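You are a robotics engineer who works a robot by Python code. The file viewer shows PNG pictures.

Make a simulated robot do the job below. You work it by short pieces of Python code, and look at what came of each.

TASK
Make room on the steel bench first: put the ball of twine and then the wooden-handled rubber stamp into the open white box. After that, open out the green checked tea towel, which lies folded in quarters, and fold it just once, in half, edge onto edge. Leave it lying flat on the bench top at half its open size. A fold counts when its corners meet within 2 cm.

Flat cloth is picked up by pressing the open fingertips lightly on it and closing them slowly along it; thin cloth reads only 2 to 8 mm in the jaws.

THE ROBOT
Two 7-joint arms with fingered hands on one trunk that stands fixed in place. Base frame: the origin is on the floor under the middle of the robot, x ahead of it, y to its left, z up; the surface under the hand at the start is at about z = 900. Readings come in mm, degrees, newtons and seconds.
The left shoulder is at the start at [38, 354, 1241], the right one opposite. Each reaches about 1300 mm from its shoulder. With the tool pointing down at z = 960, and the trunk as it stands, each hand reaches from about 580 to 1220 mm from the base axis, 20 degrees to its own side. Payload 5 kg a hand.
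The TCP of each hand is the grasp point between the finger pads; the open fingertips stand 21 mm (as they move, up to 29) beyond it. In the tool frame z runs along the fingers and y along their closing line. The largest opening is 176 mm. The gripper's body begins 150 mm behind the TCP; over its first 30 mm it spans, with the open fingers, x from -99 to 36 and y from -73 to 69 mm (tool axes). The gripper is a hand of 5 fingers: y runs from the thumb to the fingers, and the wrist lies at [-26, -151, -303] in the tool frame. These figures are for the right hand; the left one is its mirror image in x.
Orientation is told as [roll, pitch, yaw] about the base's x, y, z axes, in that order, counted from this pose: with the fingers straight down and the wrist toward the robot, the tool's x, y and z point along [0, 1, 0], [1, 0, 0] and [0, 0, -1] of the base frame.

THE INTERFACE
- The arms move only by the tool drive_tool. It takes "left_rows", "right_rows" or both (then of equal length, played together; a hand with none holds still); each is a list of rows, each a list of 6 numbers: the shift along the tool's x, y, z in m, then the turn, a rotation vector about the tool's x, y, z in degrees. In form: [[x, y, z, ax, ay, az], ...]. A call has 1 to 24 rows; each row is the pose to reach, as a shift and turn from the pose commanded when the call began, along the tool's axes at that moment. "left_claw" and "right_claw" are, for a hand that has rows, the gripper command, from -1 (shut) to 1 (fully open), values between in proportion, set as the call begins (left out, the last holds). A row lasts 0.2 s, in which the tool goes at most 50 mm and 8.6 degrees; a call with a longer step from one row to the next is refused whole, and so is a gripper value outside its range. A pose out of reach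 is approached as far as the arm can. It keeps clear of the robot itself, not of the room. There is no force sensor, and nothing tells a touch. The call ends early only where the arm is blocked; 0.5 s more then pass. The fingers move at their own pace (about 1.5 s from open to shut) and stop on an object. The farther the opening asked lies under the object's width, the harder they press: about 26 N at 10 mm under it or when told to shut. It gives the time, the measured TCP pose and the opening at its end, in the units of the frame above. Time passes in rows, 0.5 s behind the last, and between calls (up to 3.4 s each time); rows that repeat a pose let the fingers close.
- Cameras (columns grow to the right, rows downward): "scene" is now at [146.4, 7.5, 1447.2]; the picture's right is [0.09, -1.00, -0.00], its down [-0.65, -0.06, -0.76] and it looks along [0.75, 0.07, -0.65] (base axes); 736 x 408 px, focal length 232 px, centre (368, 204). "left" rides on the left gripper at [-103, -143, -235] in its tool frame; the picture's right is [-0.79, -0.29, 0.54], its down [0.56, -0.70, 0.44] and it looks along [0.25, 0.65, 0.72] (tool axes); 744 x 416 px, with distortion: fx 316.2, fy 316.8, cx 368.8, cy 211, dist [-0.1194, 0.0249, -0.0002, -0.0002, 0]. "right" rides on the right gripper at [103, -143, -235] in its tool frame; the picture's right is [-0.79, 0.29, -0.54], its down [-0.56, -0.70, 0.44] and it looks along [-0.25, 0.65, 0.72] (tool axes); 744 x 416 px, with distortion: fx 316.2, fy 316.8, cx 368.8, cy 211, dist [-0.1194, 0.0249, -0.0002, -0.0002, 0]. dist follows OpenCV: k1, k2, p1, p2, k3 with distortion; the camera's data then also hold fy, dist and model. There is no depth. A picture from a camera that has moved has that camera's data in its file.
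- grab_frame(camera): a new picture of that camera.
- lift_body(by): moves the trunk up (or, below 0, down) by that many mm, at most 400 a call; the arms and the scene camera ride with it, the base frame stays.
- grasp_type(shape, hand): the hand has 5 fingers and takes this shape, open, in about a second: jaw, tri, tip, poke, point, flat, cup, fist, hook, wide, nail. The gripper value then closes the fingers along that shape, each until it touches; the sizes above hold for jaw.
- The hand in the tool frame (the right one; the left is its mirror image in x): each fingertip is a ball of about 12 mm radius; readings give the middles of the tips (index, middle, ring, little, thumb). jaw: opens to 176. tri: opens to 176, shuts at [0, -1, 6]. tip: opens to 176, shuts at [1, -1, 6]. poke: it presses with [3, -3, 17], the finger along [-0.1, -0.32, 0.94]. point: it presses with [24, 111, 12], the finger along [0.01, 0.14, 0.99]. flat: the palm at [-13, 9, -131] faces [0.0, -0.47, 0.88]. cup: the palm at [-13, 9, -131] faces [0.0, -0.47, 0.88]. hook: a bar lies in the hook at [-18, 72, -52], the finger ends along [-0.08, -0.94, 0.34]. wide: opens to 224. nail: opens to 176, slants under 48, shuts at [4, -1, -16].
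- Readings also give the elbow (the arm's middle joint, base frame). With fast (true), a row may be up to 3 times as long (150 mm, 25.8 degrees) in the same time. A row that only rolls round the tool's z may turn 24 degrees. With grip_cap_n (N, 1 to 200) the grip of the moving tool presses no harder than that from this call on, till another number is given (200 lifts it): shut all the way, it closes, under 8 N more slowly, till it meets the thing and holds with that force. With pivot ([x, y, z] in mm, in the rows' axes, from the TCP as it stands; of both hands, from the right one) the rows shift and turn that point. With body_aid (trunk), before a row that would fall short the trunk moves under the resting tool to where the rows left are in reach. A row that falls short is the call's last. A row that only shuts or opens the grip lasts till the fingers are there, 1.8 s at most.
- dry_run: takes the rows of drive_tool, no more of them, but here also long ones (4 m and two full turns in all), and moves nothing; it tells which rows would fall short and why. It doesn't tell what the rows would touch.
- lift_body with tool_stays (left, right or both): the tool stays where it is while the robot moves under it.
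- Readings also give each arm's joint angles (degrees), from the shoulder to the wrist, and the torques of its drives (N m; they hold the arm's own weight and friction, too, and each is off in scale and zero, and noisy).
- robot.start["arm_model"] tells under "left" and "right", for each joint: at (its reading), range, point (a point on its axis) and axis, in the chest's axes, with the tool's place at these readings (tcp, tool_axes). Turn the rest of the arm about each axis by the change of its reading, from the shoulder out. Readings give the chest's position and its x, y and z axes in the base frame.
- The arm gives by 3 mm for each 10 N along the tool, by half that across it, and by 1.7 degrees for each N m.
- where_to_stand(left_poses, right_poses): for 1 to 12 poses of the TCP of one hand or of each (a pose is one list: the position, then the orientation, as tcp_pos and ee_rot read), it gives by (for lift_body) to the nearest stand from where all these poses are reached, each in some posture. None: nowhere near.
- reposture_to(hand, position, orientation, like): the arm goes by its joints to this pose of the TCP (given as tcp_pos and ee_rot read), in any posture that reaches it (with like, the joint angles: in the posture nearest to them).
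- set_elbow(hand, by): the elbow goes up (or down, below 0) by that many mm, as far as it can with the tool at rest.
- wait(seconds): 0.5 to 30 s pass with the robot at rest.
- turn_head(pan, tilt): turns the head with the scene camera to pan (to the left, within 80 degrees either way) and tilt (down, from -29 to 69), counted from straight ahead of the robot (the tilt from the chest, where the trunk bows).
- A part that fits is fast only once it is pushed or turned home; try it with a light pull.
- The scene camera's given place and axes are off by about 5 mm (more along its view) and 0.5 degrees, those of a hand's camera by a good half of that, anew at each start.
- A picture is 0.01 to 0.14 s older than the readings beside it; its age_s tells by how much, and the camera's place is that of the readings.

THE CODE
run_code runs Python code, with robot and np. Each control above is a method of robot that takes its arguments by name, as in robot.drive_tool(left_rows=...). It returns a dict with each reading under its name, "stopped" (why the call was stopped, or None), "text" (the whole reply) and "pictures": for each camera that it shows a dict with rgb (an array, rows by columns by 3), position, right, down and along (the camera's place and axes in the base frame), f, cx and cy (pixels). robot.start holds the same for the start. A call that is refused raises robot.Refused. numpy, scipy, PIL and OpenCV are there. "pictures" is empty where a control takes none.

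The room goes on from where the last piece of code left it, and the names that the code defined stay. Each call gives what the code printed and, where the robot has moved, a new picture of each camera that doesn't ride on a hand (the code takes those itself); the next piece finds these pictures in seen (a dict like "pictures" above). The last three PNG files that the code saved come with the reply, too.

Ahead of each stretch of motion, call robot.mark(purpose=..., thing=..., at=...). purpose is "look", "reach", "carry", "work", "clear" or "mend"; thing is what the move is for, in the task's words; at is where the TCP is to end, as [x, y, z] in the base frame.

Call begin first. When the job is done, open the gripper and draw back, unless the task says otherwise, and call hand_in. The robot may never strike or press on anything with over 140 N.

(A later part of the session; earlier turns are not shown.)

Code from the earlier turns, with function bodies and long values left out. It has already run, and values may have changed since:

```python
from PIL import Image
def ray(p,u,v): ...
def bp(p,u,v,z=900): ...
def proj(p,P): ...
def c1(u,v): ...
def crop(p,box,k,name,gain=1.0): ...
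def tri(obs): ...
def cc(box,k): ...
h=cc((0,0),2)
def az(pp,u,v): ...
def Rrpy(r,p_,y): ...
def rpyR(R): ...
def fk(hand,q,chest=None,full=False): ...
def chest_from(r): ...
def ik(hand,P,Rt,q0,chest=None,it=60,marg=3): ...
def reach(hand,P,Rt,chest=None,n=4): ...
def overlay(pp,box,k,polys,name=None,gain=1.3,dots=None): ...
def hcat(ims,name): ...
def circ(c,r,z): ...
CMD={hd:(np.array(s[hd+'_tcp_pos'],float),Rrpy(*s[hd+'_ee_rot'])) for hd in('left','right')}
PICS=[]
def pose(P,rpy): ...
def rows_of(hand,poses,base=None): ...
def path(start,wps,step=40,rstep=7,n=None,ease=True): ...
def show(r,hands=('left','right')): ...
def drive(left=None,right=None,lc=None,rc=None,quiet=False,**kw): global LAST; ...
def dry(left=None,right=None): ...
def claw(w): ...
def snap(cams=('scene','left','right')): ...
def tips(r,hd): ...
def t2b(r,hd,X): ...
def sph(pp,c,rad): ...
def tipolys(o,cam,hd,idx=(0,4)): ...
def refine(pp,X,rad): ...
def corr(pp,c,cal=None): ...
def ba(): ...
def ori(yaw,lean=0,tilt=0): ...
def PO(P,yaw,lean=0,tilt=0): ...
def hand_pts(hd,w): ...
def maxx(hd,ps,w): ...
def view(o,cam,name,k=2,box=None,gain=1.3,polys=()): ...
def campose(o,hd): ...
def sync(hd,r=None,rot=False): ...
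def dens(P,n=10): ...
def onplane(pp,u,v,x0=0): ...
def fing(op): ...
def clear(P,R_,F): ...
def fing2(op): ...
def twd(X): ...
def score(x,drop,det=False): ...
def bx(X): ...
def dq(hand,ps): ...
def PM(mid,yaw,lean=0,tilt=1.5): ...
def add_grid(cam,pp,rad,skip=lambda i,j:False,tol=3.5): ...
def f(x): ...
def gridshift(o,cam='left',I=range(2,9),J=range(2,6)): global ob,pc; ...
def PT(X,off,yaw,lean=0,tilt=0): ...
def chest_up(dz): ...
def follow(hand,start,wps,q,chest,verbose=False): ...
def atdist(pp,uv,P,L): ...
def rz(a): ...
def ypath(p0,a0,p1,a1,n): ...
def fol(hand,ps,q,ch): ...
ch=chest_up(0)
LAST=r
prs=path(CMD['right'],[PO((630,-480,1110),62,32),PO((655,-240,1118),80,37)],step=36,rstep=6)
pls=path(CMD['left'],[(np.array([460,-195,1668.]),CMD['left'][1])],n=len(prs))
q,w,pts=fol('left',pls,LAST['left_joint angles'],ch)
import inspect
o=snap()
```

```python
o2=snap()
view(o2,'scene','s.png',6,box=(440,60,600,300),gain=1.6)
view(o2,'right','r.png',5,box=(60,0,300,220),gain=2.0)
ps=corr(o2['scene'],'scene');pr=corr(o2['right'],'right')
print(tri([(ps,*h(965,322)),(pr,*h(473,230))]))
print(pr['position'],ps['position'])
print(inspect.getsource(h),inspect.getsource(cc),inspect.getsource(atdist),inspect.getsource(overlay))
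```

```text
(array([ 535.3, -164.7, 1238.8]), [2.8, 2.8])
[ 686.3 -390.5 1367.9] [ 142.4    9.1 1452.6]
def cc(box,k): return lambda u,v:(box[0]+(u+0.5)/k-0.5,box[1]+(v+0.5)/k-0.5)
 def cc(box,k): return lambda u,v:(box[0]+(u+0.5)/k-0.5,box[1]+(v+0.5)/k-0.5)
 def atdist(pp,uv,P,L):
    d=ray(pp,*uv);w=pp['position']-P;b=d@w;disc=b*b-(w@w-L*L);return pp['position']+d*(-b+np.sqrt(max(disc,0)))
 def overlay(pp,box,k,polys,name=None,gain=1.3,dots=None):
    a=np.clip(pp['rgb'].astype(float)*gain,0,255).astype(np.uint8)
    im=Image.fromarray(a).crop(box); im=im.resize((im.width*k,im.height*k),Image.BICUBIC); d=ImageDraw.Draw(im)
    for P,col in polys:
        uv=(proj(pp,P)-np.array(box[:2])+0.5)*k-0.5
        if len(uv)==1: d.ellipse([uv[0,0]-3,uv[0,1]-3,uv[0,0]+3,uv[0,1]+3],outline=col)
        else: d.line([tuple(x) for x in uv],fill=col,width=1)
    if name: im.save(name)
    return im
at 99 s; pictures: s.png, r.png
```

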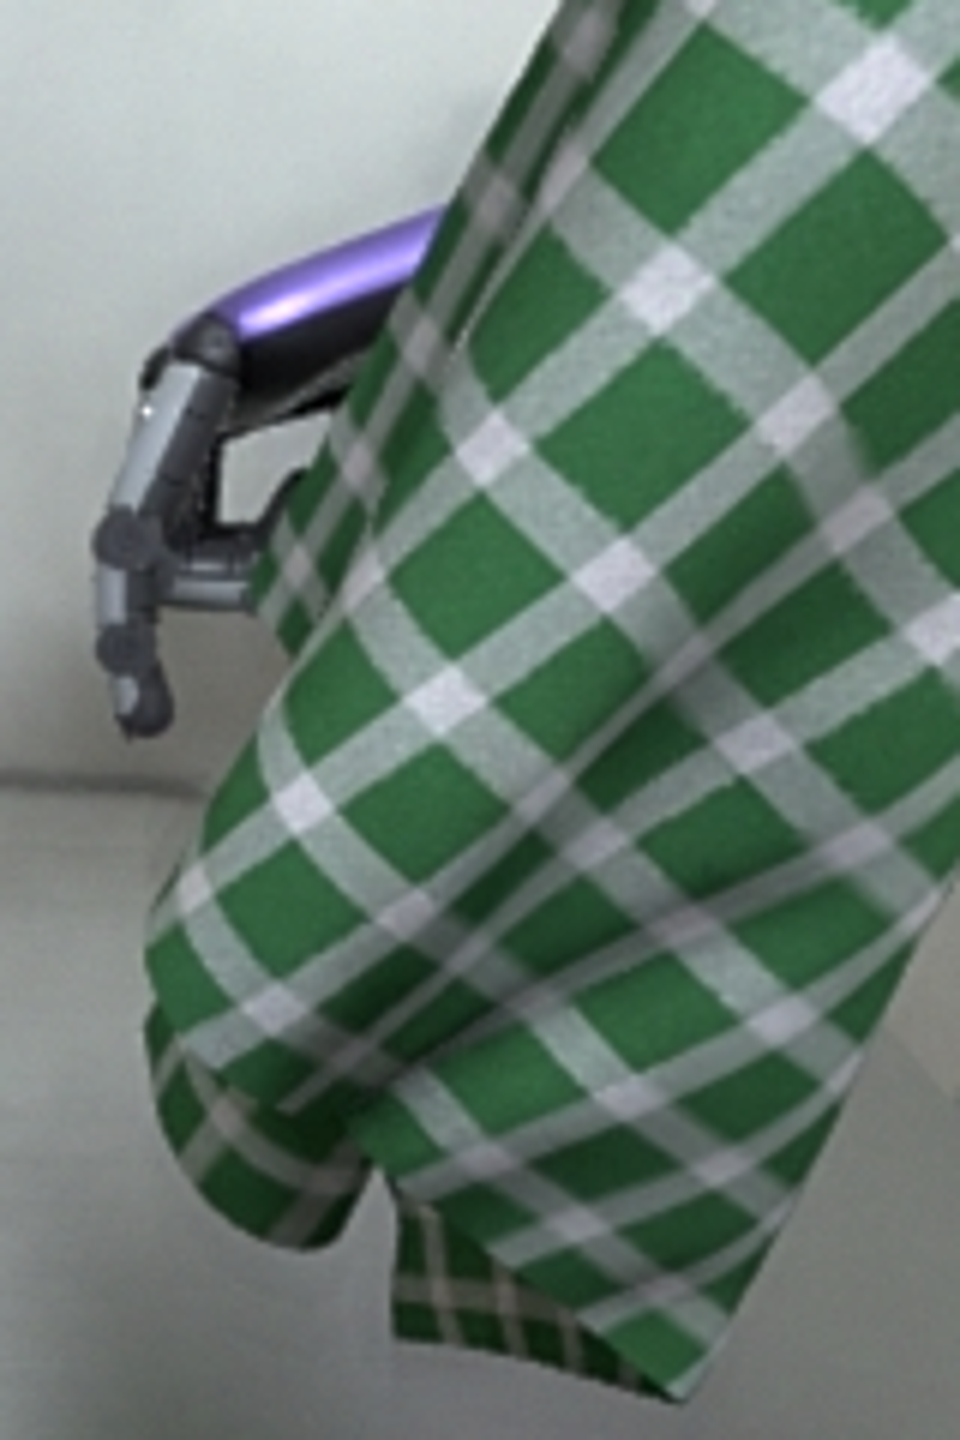

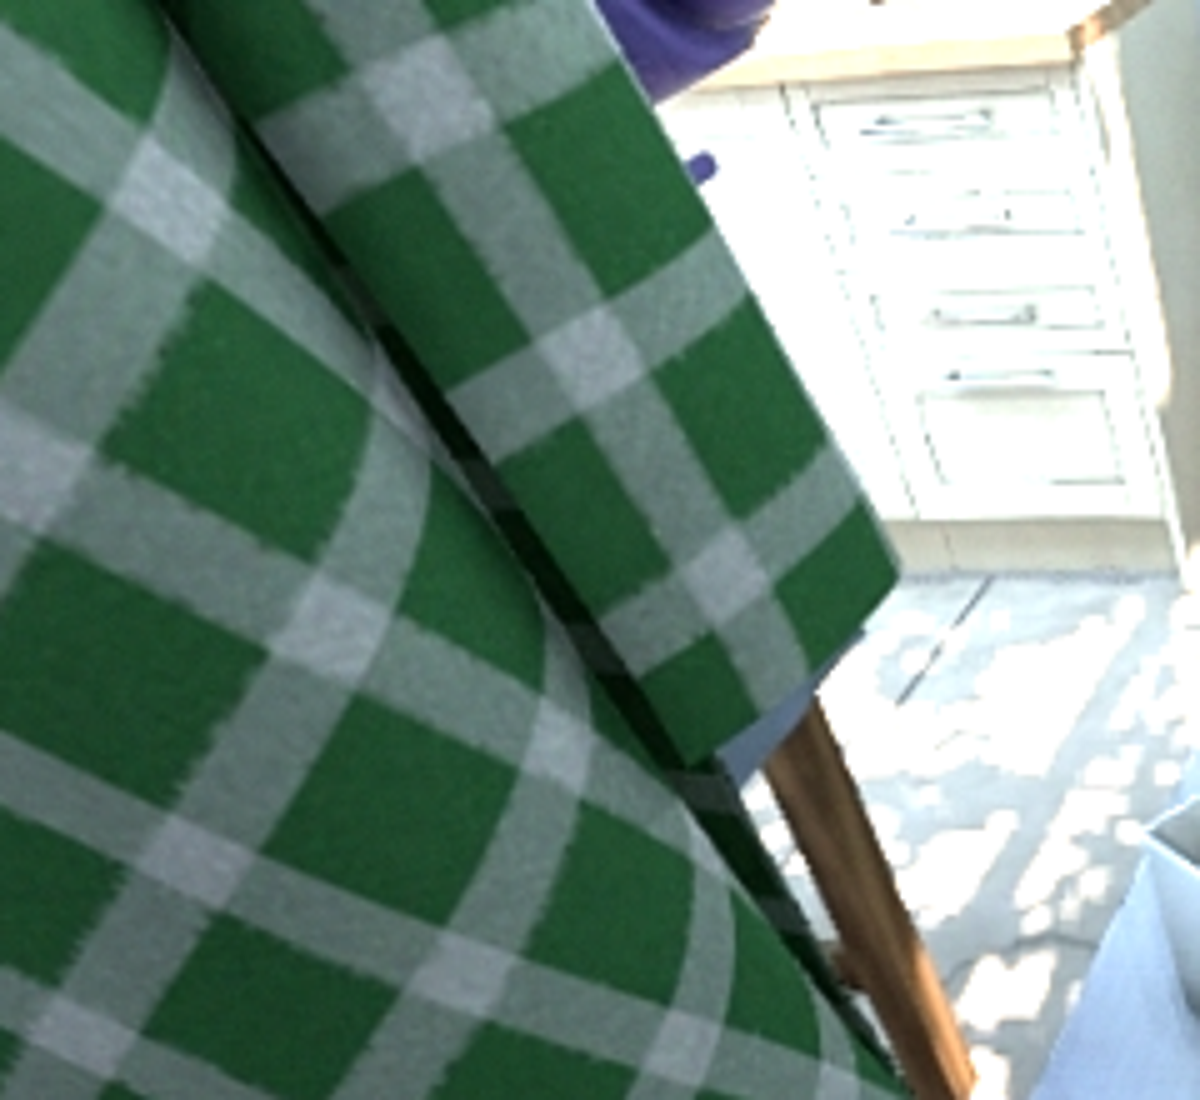

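```python
hcat([view(PICS[i],'scene',None,4,box=(380,0,620,320),gain=1.6) for i in (30,32)],'a.png')
hcat([view(PICS[i],'right',None,4,box=(130,0,370,220),gain=1.8) for i in (30,32)],'b.png')
Image.fromarray(np.vstack([np.array(view(PICS[i],'left',None,2,gain=1.6)) for i in (30,32)])).save('c.png')
```

```text
at 99 s; pictures: a.png, b.png, c.png
```

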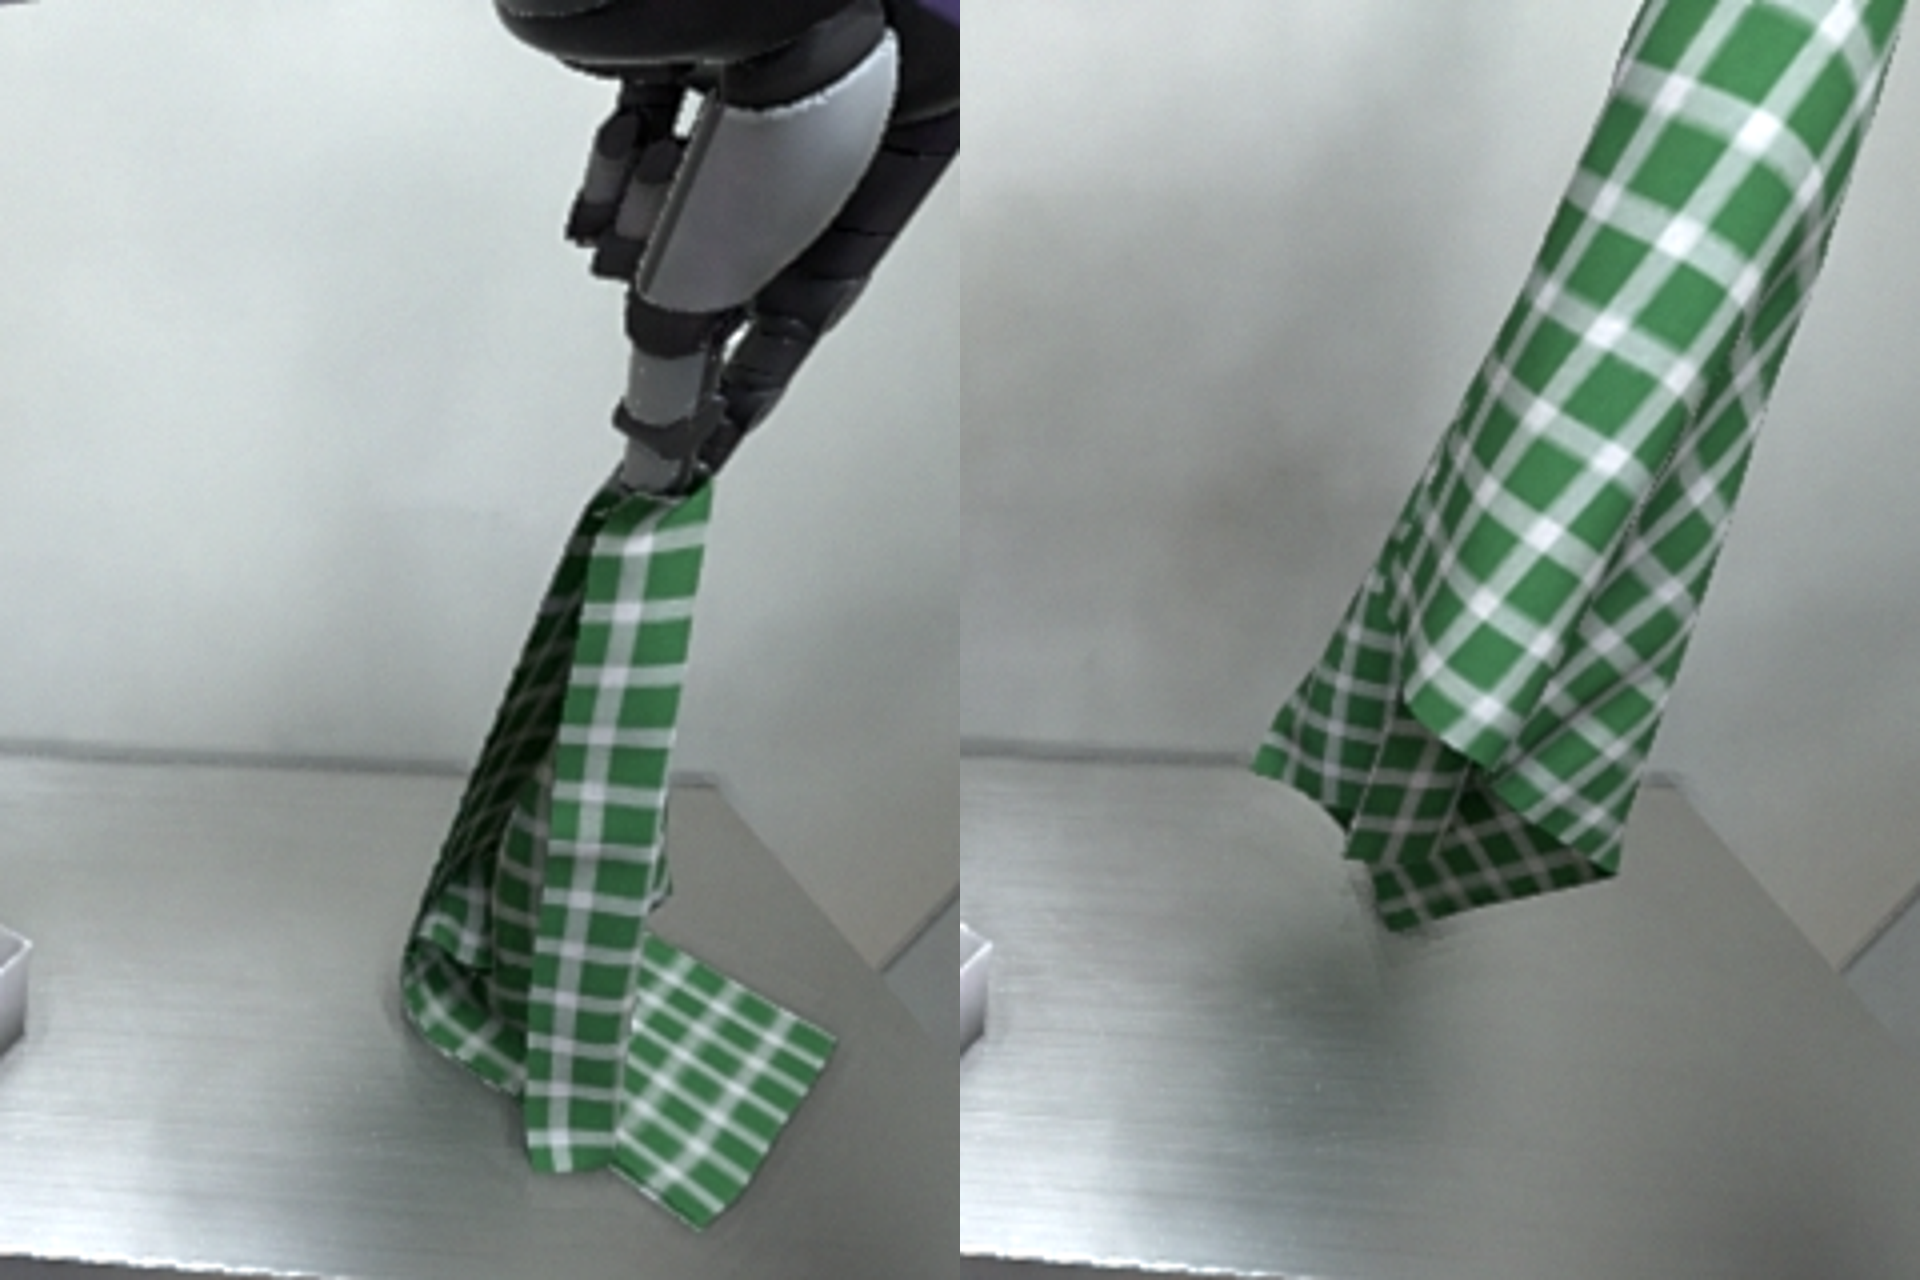

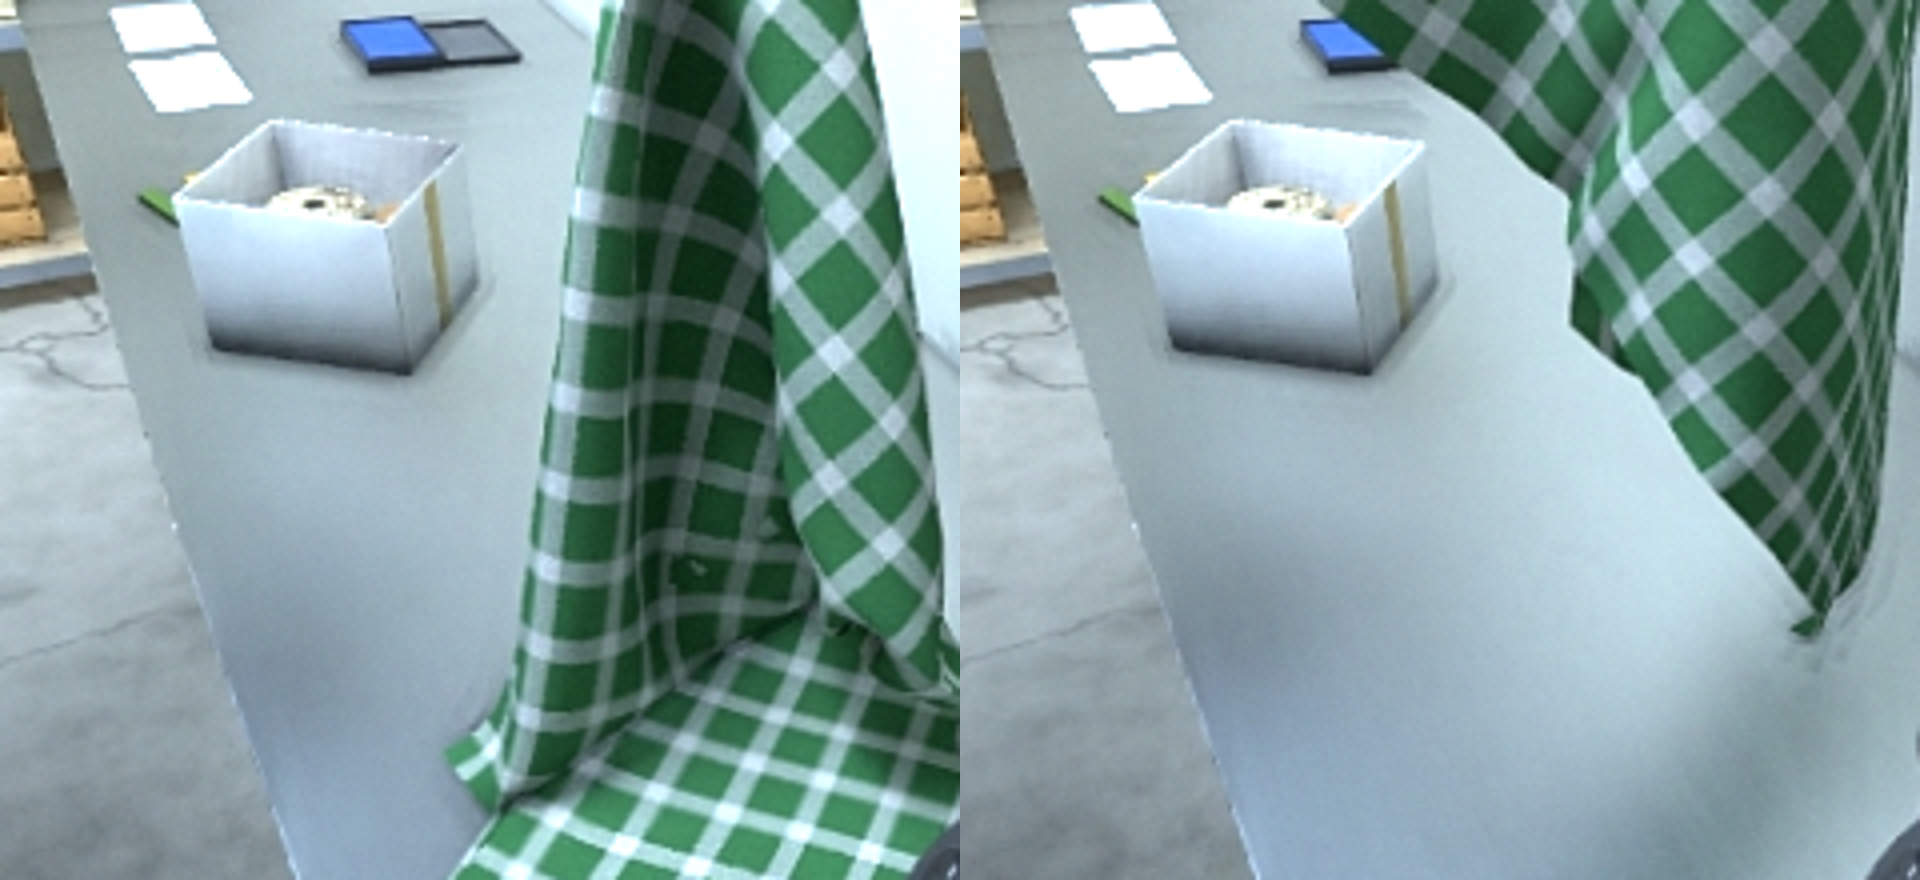

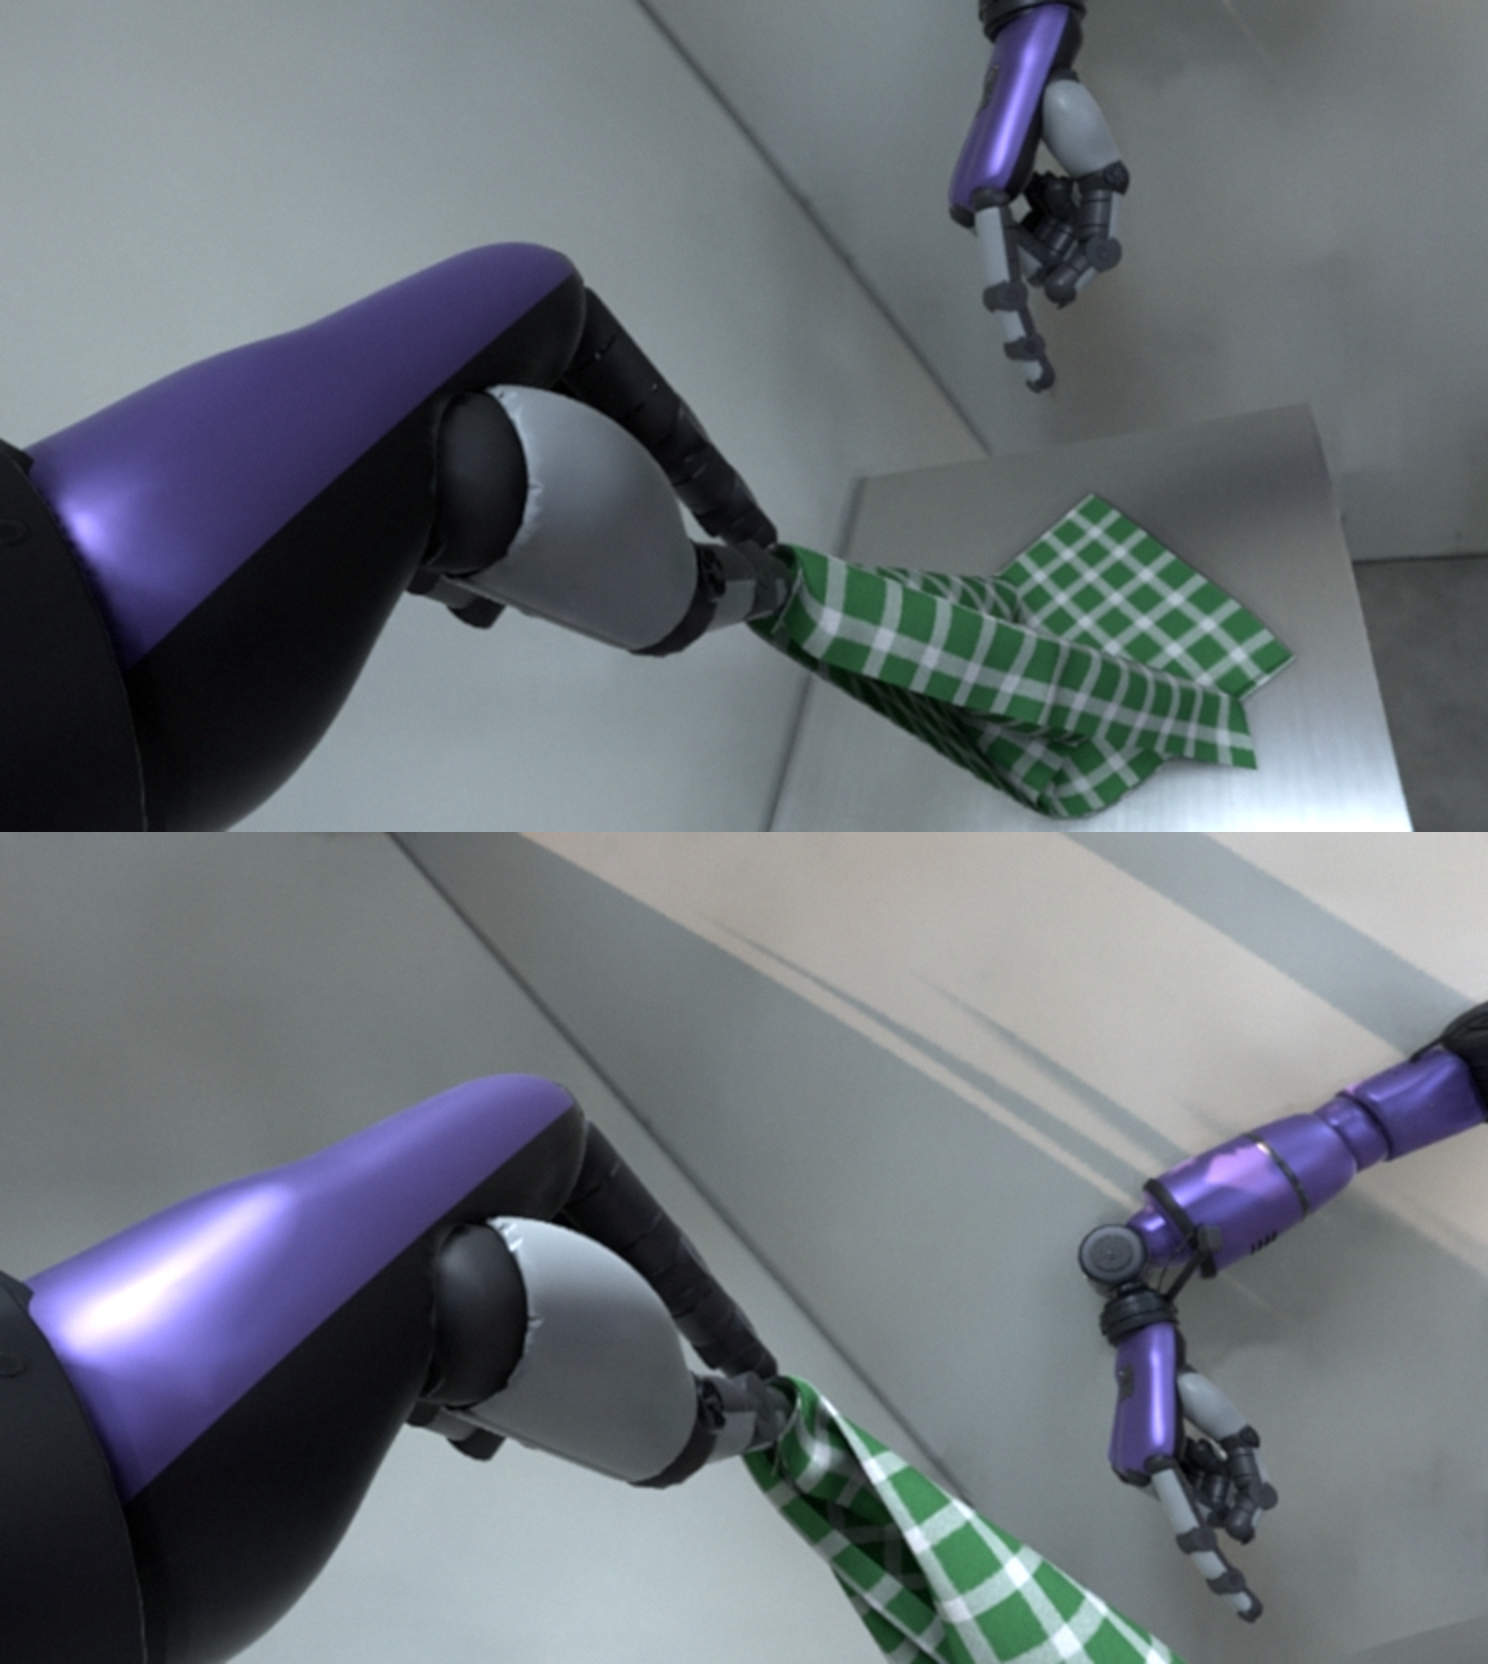

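```python
hcat([view(PICS[33],'scene',None,8,box=(430,140,550,270),gain=2.0),view(PICS[35],'scene',None,8,box=(430,140,550,270),gain=2.0)],'a.png')
hcat([view(PICS[36],'scene',None,8,box=(450,170,570,300),gain=2.0),view(PICS[37],'scene',None,8,box=(450,170,570,300),gain=2.0)],'b.png')
view(PICS[37],'right','c.png',5,box=(100,110,320,400),gain=2.6)
```

```text
at 99 s; pictures: a.png, b.png, c.png
```

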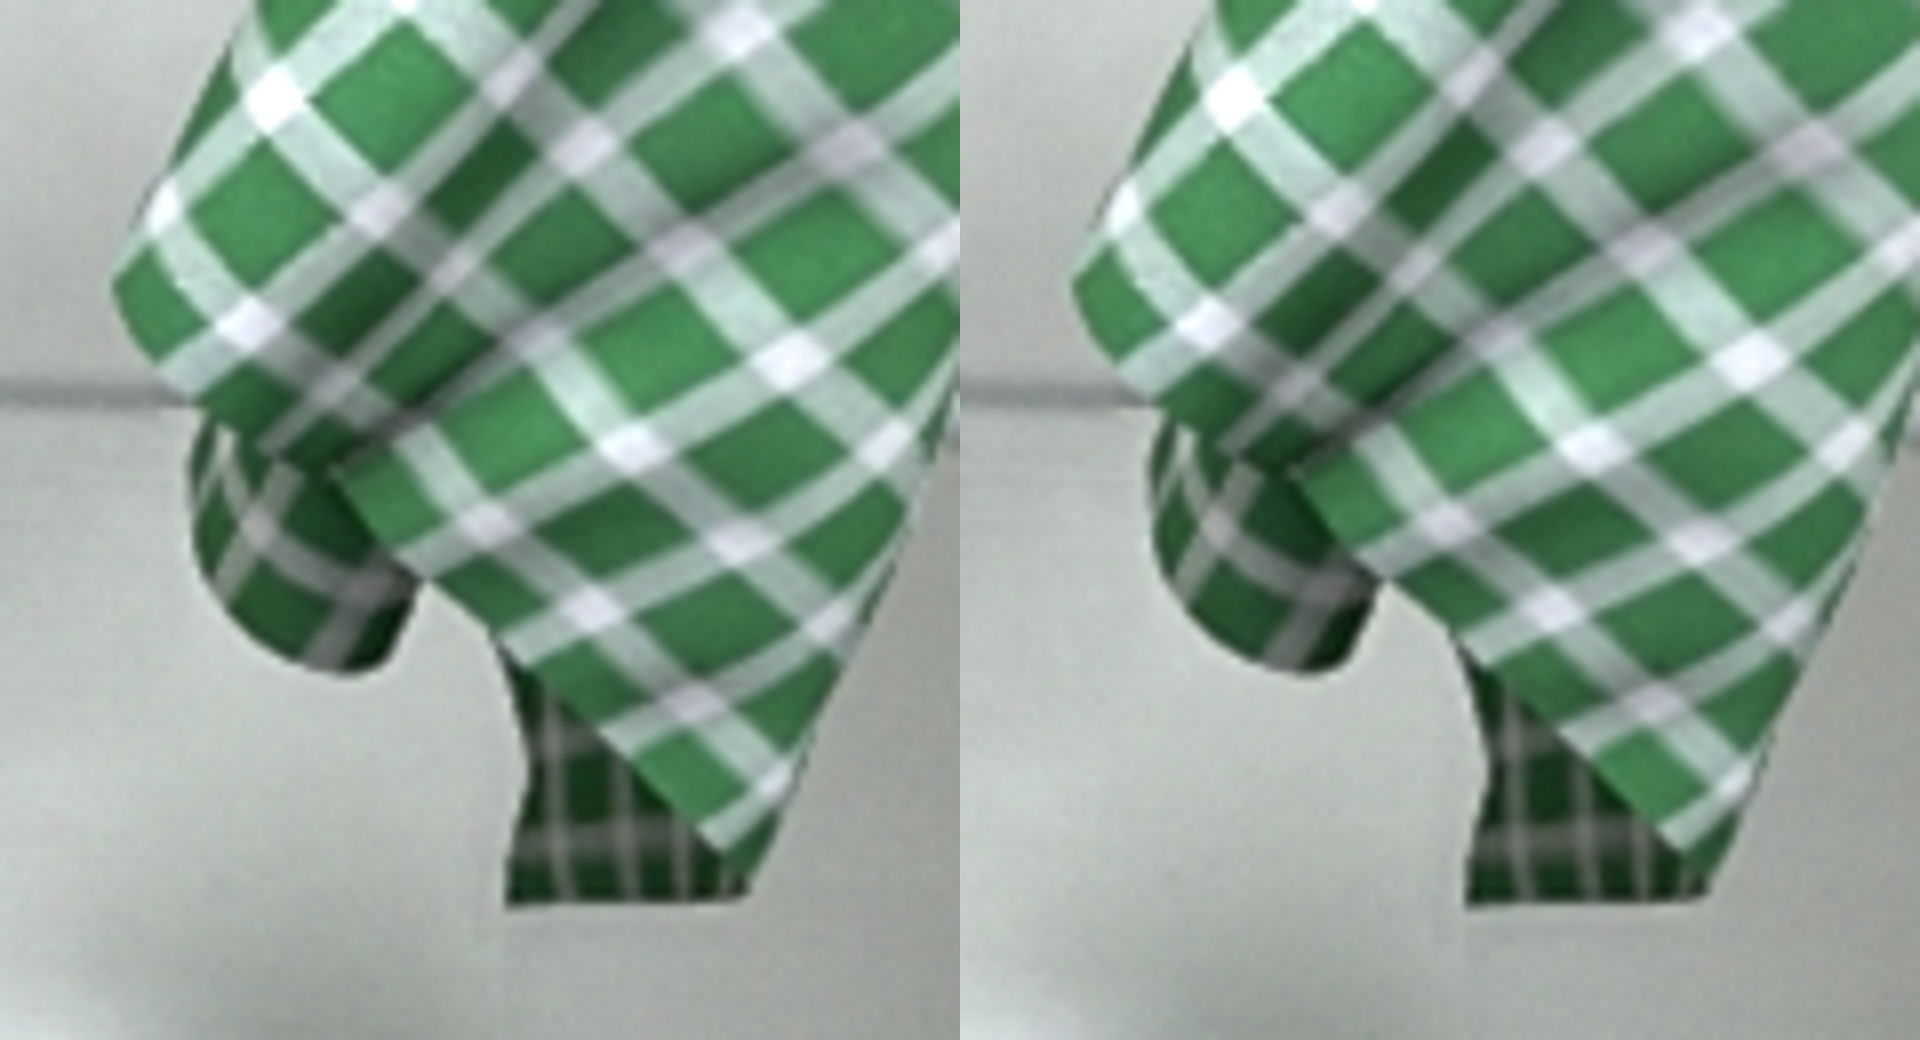

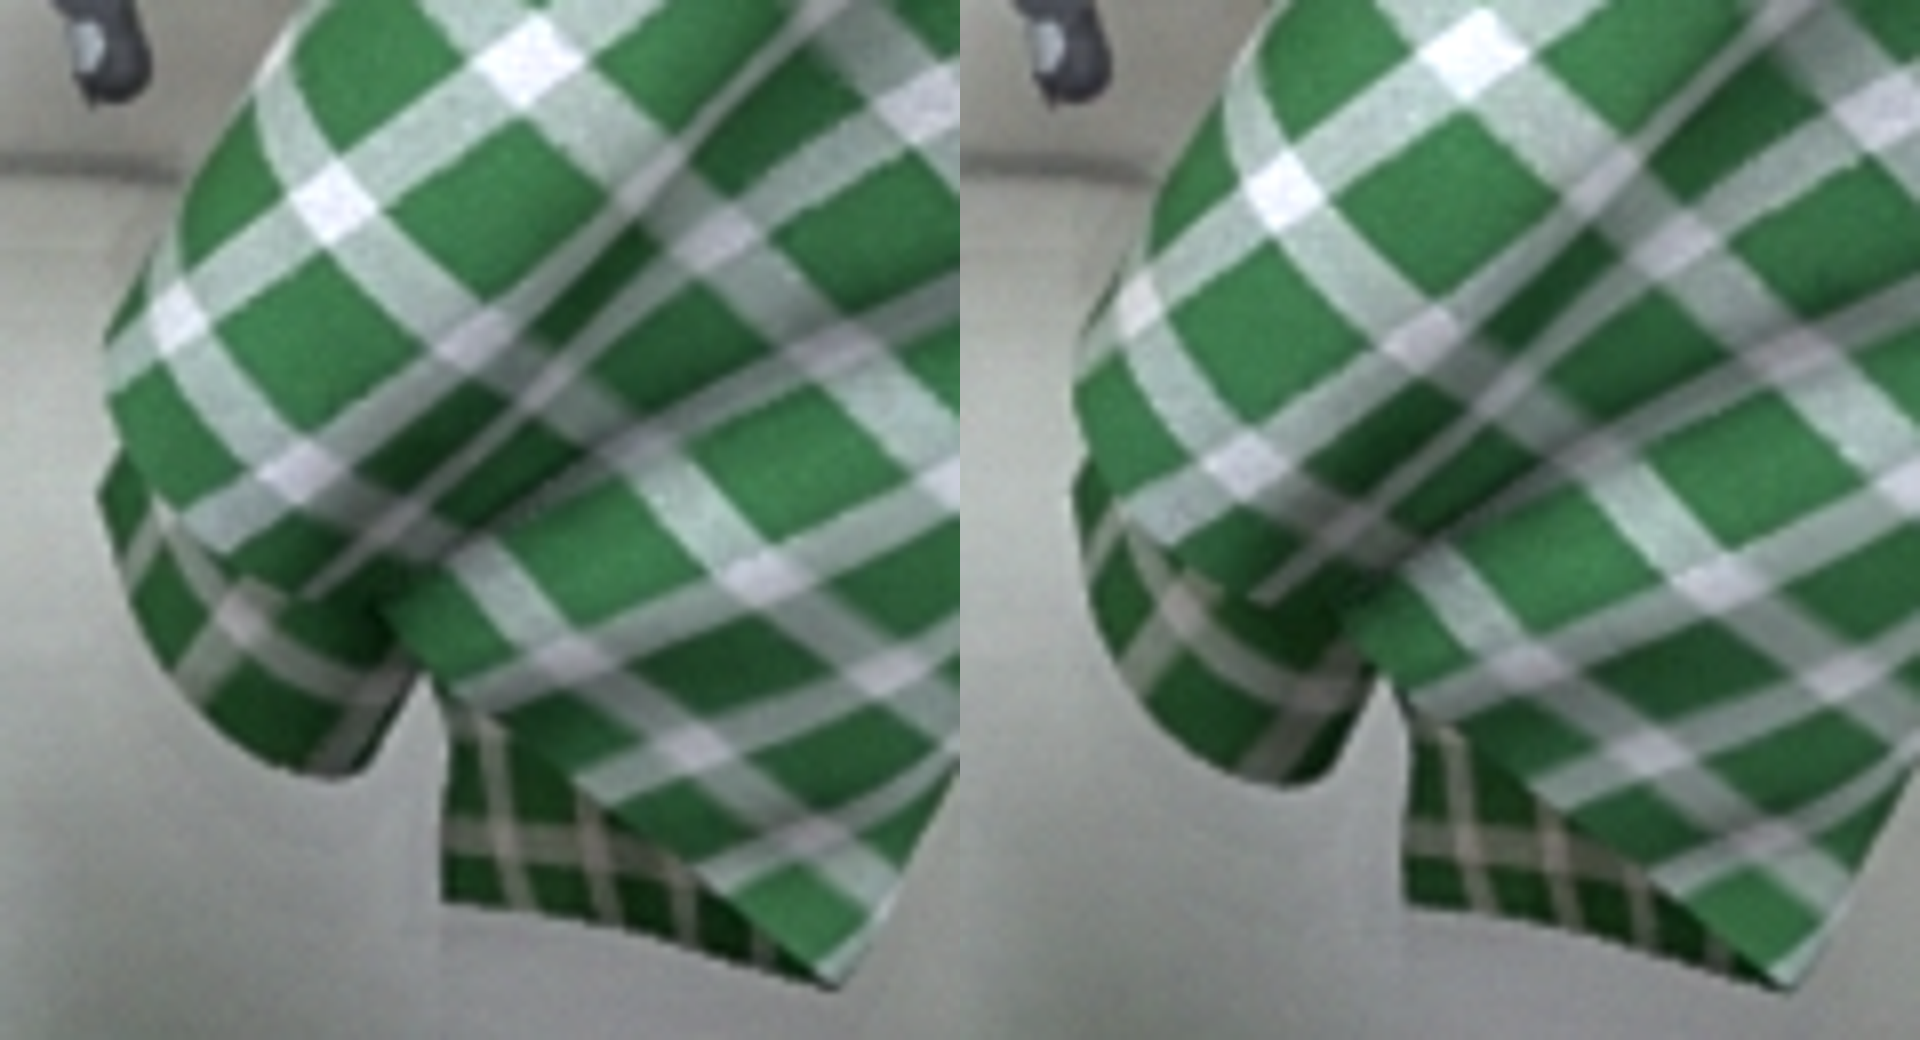

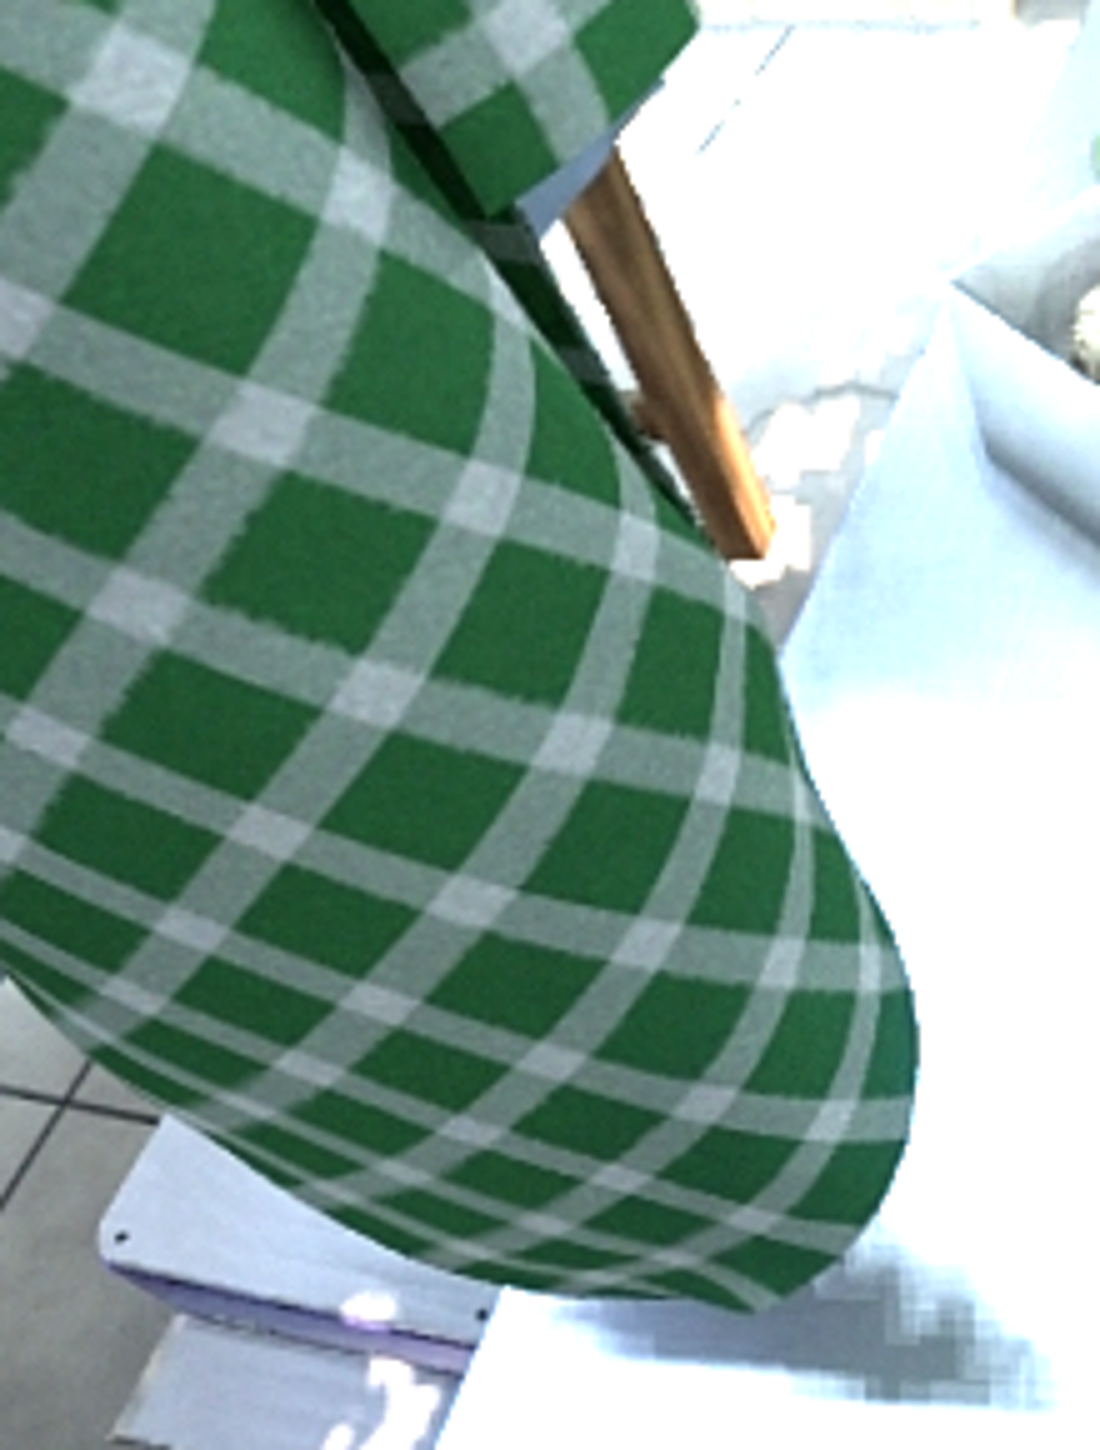

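```python
P35=PICS[35];P37=PICS[37]
s35=corr(P35['scene'],'scene');s37=corr(P37['scene'],'scene');r37=corr(P37['right'],'right');r35=corr(P35['right'],'right')
pin35=tips(P35['r'],'left')[[0,4]].mean(0);pin37=tips(P37['r'],'left')[[0,4]].mean(0);print(pin35,pin37)
sh=pin37-pin35
s35s=dict(s35);s35s['position']=s35['position']+sh
r35s=dict(r35);r35s['position']=r35['position']+sh
a=cc((430,140),8);b=cc((450,170),8)
for nm,u,v in [('lowflute X',(258,522),(225,605)),('lowflute bottom',(345,672),(320,785)),('Q2',(507,908),(445,905)),('leftflute X',(250,325),(285,467)),('front X',(485,525),(570,665)),('front X2',(695,700),(812,842))]:
    X,e=tri([(s35s,*a(*u)),(s37,*b(*v))]);print(nm,X.round(),e,'dist',np.linalg.norm(X-pin37).round())
c=cc((60,0),5)
fl=[(725,580),(590,355),(428,100)]
for L in (435,): 
    pass
# flap plane: assume hanging on rays from the pinch
Q3=np.array([535.3,-164.7,1238.8])
for uv in [(900,578),(850,470),(730,265),(585,35)]:
    d=ray(r37,*c(*uv)); e=(pin37-Q3)/np.linalg.norm(pin37-Q3)
    A=np.c_[d,-e];t=np.linalg.lstsq(A,Q3-r37['position'],rcond=None)[0];print(uv,t.round(1),np.linalg.norm(A@t-(Q3-r37['position'])).round(1))
print('Q2 by right cams',tri([(r35s,*h(553,289)),(s37,*b(445,905))]))
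```

```text
[ 565.1 -202.  1663.4] [ 460.1 -200.8 1666. ]
lowflute X [ 404. -147. 1152.] [2.0, 2.0] dist 520.0
lowflute bottom [ 385. -171. 1120.] [1.1, 1.1] dist 552.0
Q2 [ 530. -344.  856.] [0.9, 0.9] dist 825.0
leftflute X [ 343. -108. 1252.] [3.6, 3.6] dist 440.0
front X [ 352. -173. 1199.] [4.6, 4.6] dist 480.0
front X2 [ 357. -239. 1147.] [5.2, 5.2] dist 531.0
(900, 578) [301.   -0.7] 4.9
(850, 470) [293.4  19.8] 6.9
(730, 265) [283.2  55.9] 6.6
(585, 35) [277.5  90.7] 4.9
Q2 by right cams (array([ 463.2, -288.9,  949.1]), [5.3, 5.3])
at 99 s; pictures: none, as the robot has not moved
```

```python
for nm,uv,L in [('low bottom',(320,785),625),('low left',(115,490),605),('low left',(115,490),590),('left flute',(115,385),470),('Q2',(445,905),730),('front flute',(830,990),630)]:
    d=ray(s37,*b(*uv));w=s37['position']-pin37;bb=d@w;disc=bb*bb-(w@w-L*L)
    print(nm,atdist(s37,b(*uv),pin37,L).round())
c2=cc((100,110),5)
for nm,uv,L in [('Q2',(755,1310),730),('far flute',(915,1050),680),('far flute2',(830,820),660),('sliver',(620,400),480),('sliver',(620,400),540)]:
    print(nm,atdist(r37,c2(*uv),pin37,L).round())
for X in [(480,-140,1062),(520,-140,1062),(520,-110,1062),(550,-140,1062)]:
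    print(X,(proj(r37,np.array([X]))*2).round(),(proj(s37,np.array([X]))*2).round())
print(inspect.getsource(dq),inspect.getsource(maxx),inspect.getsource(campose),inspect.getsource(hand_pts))
```

```text
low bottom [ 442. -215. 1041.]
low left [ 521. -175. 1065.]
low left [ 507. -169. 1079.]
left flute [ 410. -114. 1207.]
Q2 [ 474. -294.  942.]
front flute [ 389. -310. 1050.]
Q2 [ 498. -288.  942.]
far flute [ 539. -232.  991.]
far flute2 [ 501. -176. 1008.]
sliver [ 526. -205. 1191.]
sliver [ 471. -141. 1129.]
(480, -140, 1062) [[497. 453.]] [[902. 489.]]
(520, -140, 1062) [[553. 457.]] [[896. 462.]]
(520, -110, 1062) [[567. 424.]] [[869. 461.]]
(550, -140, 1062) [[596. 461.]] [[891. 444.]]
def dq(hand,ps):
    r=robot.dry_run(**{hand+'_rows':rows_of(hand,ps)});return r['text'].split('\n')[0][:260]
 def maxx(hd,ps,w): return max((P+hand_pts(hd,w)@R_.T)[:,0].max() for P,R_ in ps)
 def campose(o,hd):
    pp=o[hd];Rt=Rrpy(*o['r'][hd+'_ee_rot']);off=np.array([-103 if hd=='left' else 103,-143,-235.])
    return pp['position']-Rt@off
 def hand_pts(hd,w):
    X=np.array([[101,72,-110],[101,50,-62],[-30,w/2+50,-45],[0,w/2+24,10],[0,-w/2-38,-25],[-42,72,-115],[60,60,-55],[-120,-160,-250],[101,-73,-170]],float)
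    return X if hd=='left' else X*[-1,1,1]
at 99 s; pictures: none, as the robot has not moved
```

```python
def camat(o,hd,pose):
    pp=dict(corr(o[hd],hd));P0=np.array(o['r'][hd+'_tcp_pos']);R0=Rrpy(*o['r'][hd+'_ee_rot']);P,R_=pose
    D=R_@R0.T
    pp['position']=P+D@(pp['position']-P0)
    for k in('right','down','along'):pp[k]=D@pp[k]
    return pp
sync('right')
for P,a_ in [((625,-135,1135),(95,45,0)),((610,-130,1150),(100,50,0)),((610,-110,1150),(110,50,0)),((600,-150,1150),(100,55,0))]:
    po=PO(P,*a_);pp=camat(P37,'right',po)
    ps_=path(CMD['right'],[po])
    print(P,a_,'cam',pp['position'].round(),'px',proj(pp,np.array([[490,-160,1090.],[535,-165,1239.]])).round().tolist(),'wrist',(po[0]+po[1]@np.array([-26,-151,-303])).round(),'maxx',round(maxx('right',ps_,70)))
    print('   ',dq('right',ps_))
```

```text
(625, -135, 1135) (95, 45, 0) cam [ 728. -269. 1371.] px [[258.0, 291.0], [216.0, 204.0]] wrist [ 870. -265. 1331.] maxx 825
    every row is in reach
(610, -130, 1150) (100, 50, 0) cam [ 744. -251. 1377.] px [[282.0, 302.0], [235.0, 224.0]] wrist [ 881. -235. 1325.] maxx 824
    every row is in reach
(610, -110, 1150) (110, 50, 0) cam [ 763. -206. 1377.] px [[279.0, 299.0], [224.0, 228.0]] wrist [ 895. -167. 1325.] maxx 828
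    every row is in reach
(600, -150, 1150) (100, 55, 0) cam [ 753. -267. 1366.] px [[305.0, 295.0], [256.0, 214.0]] wrist [ 885. -253. 1302.] maxx 823
    every row is in reach
at 99 s; pictures: scene
```

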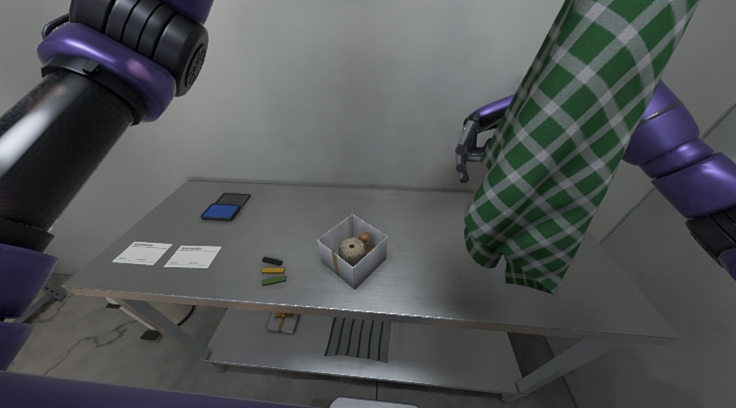

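```python
po=PO((595,-125,1128),95,40,0)
ps_=path(CMD['right'],[po]);print(len(ps_),(po[0]+po[1]@np.array([-26,-151,-303])).round(),dq('right',ps_))
robot.mark(purpose='reach',thing='tea towel, second corner',at=[595,-125,1128])
r=drive(right=ps_)
o=snap()
view(o,'right','r.png',2,gain=1.6)
view(o,'scene','s.png',5,box=(380,80,620,310),gain=1.6)
```

```text
5 [ 822. -257. 1343.] every row is in reach
t 100.9 stopped None
  right [594.8, -125.2, 1127.2] [39.5, 0.2, 95.6] err [-0.2 -0.2 -0.8] w 65.0 q [80.9, 24.7, -53.7, 80.7, 125.2, -105.2, -13.5] elbow [497.0, -533.9, 1154.0]
    tips [[0.8, 46.9, 6.9], [-14.6, -6.2, -83.0], [-44.6, -12.2, -97.0], [-63.9, -13.7, -108.0], [0.3, -50.0, 4.9]]
at 102 s; pictures: scene, r.png, s.png
```

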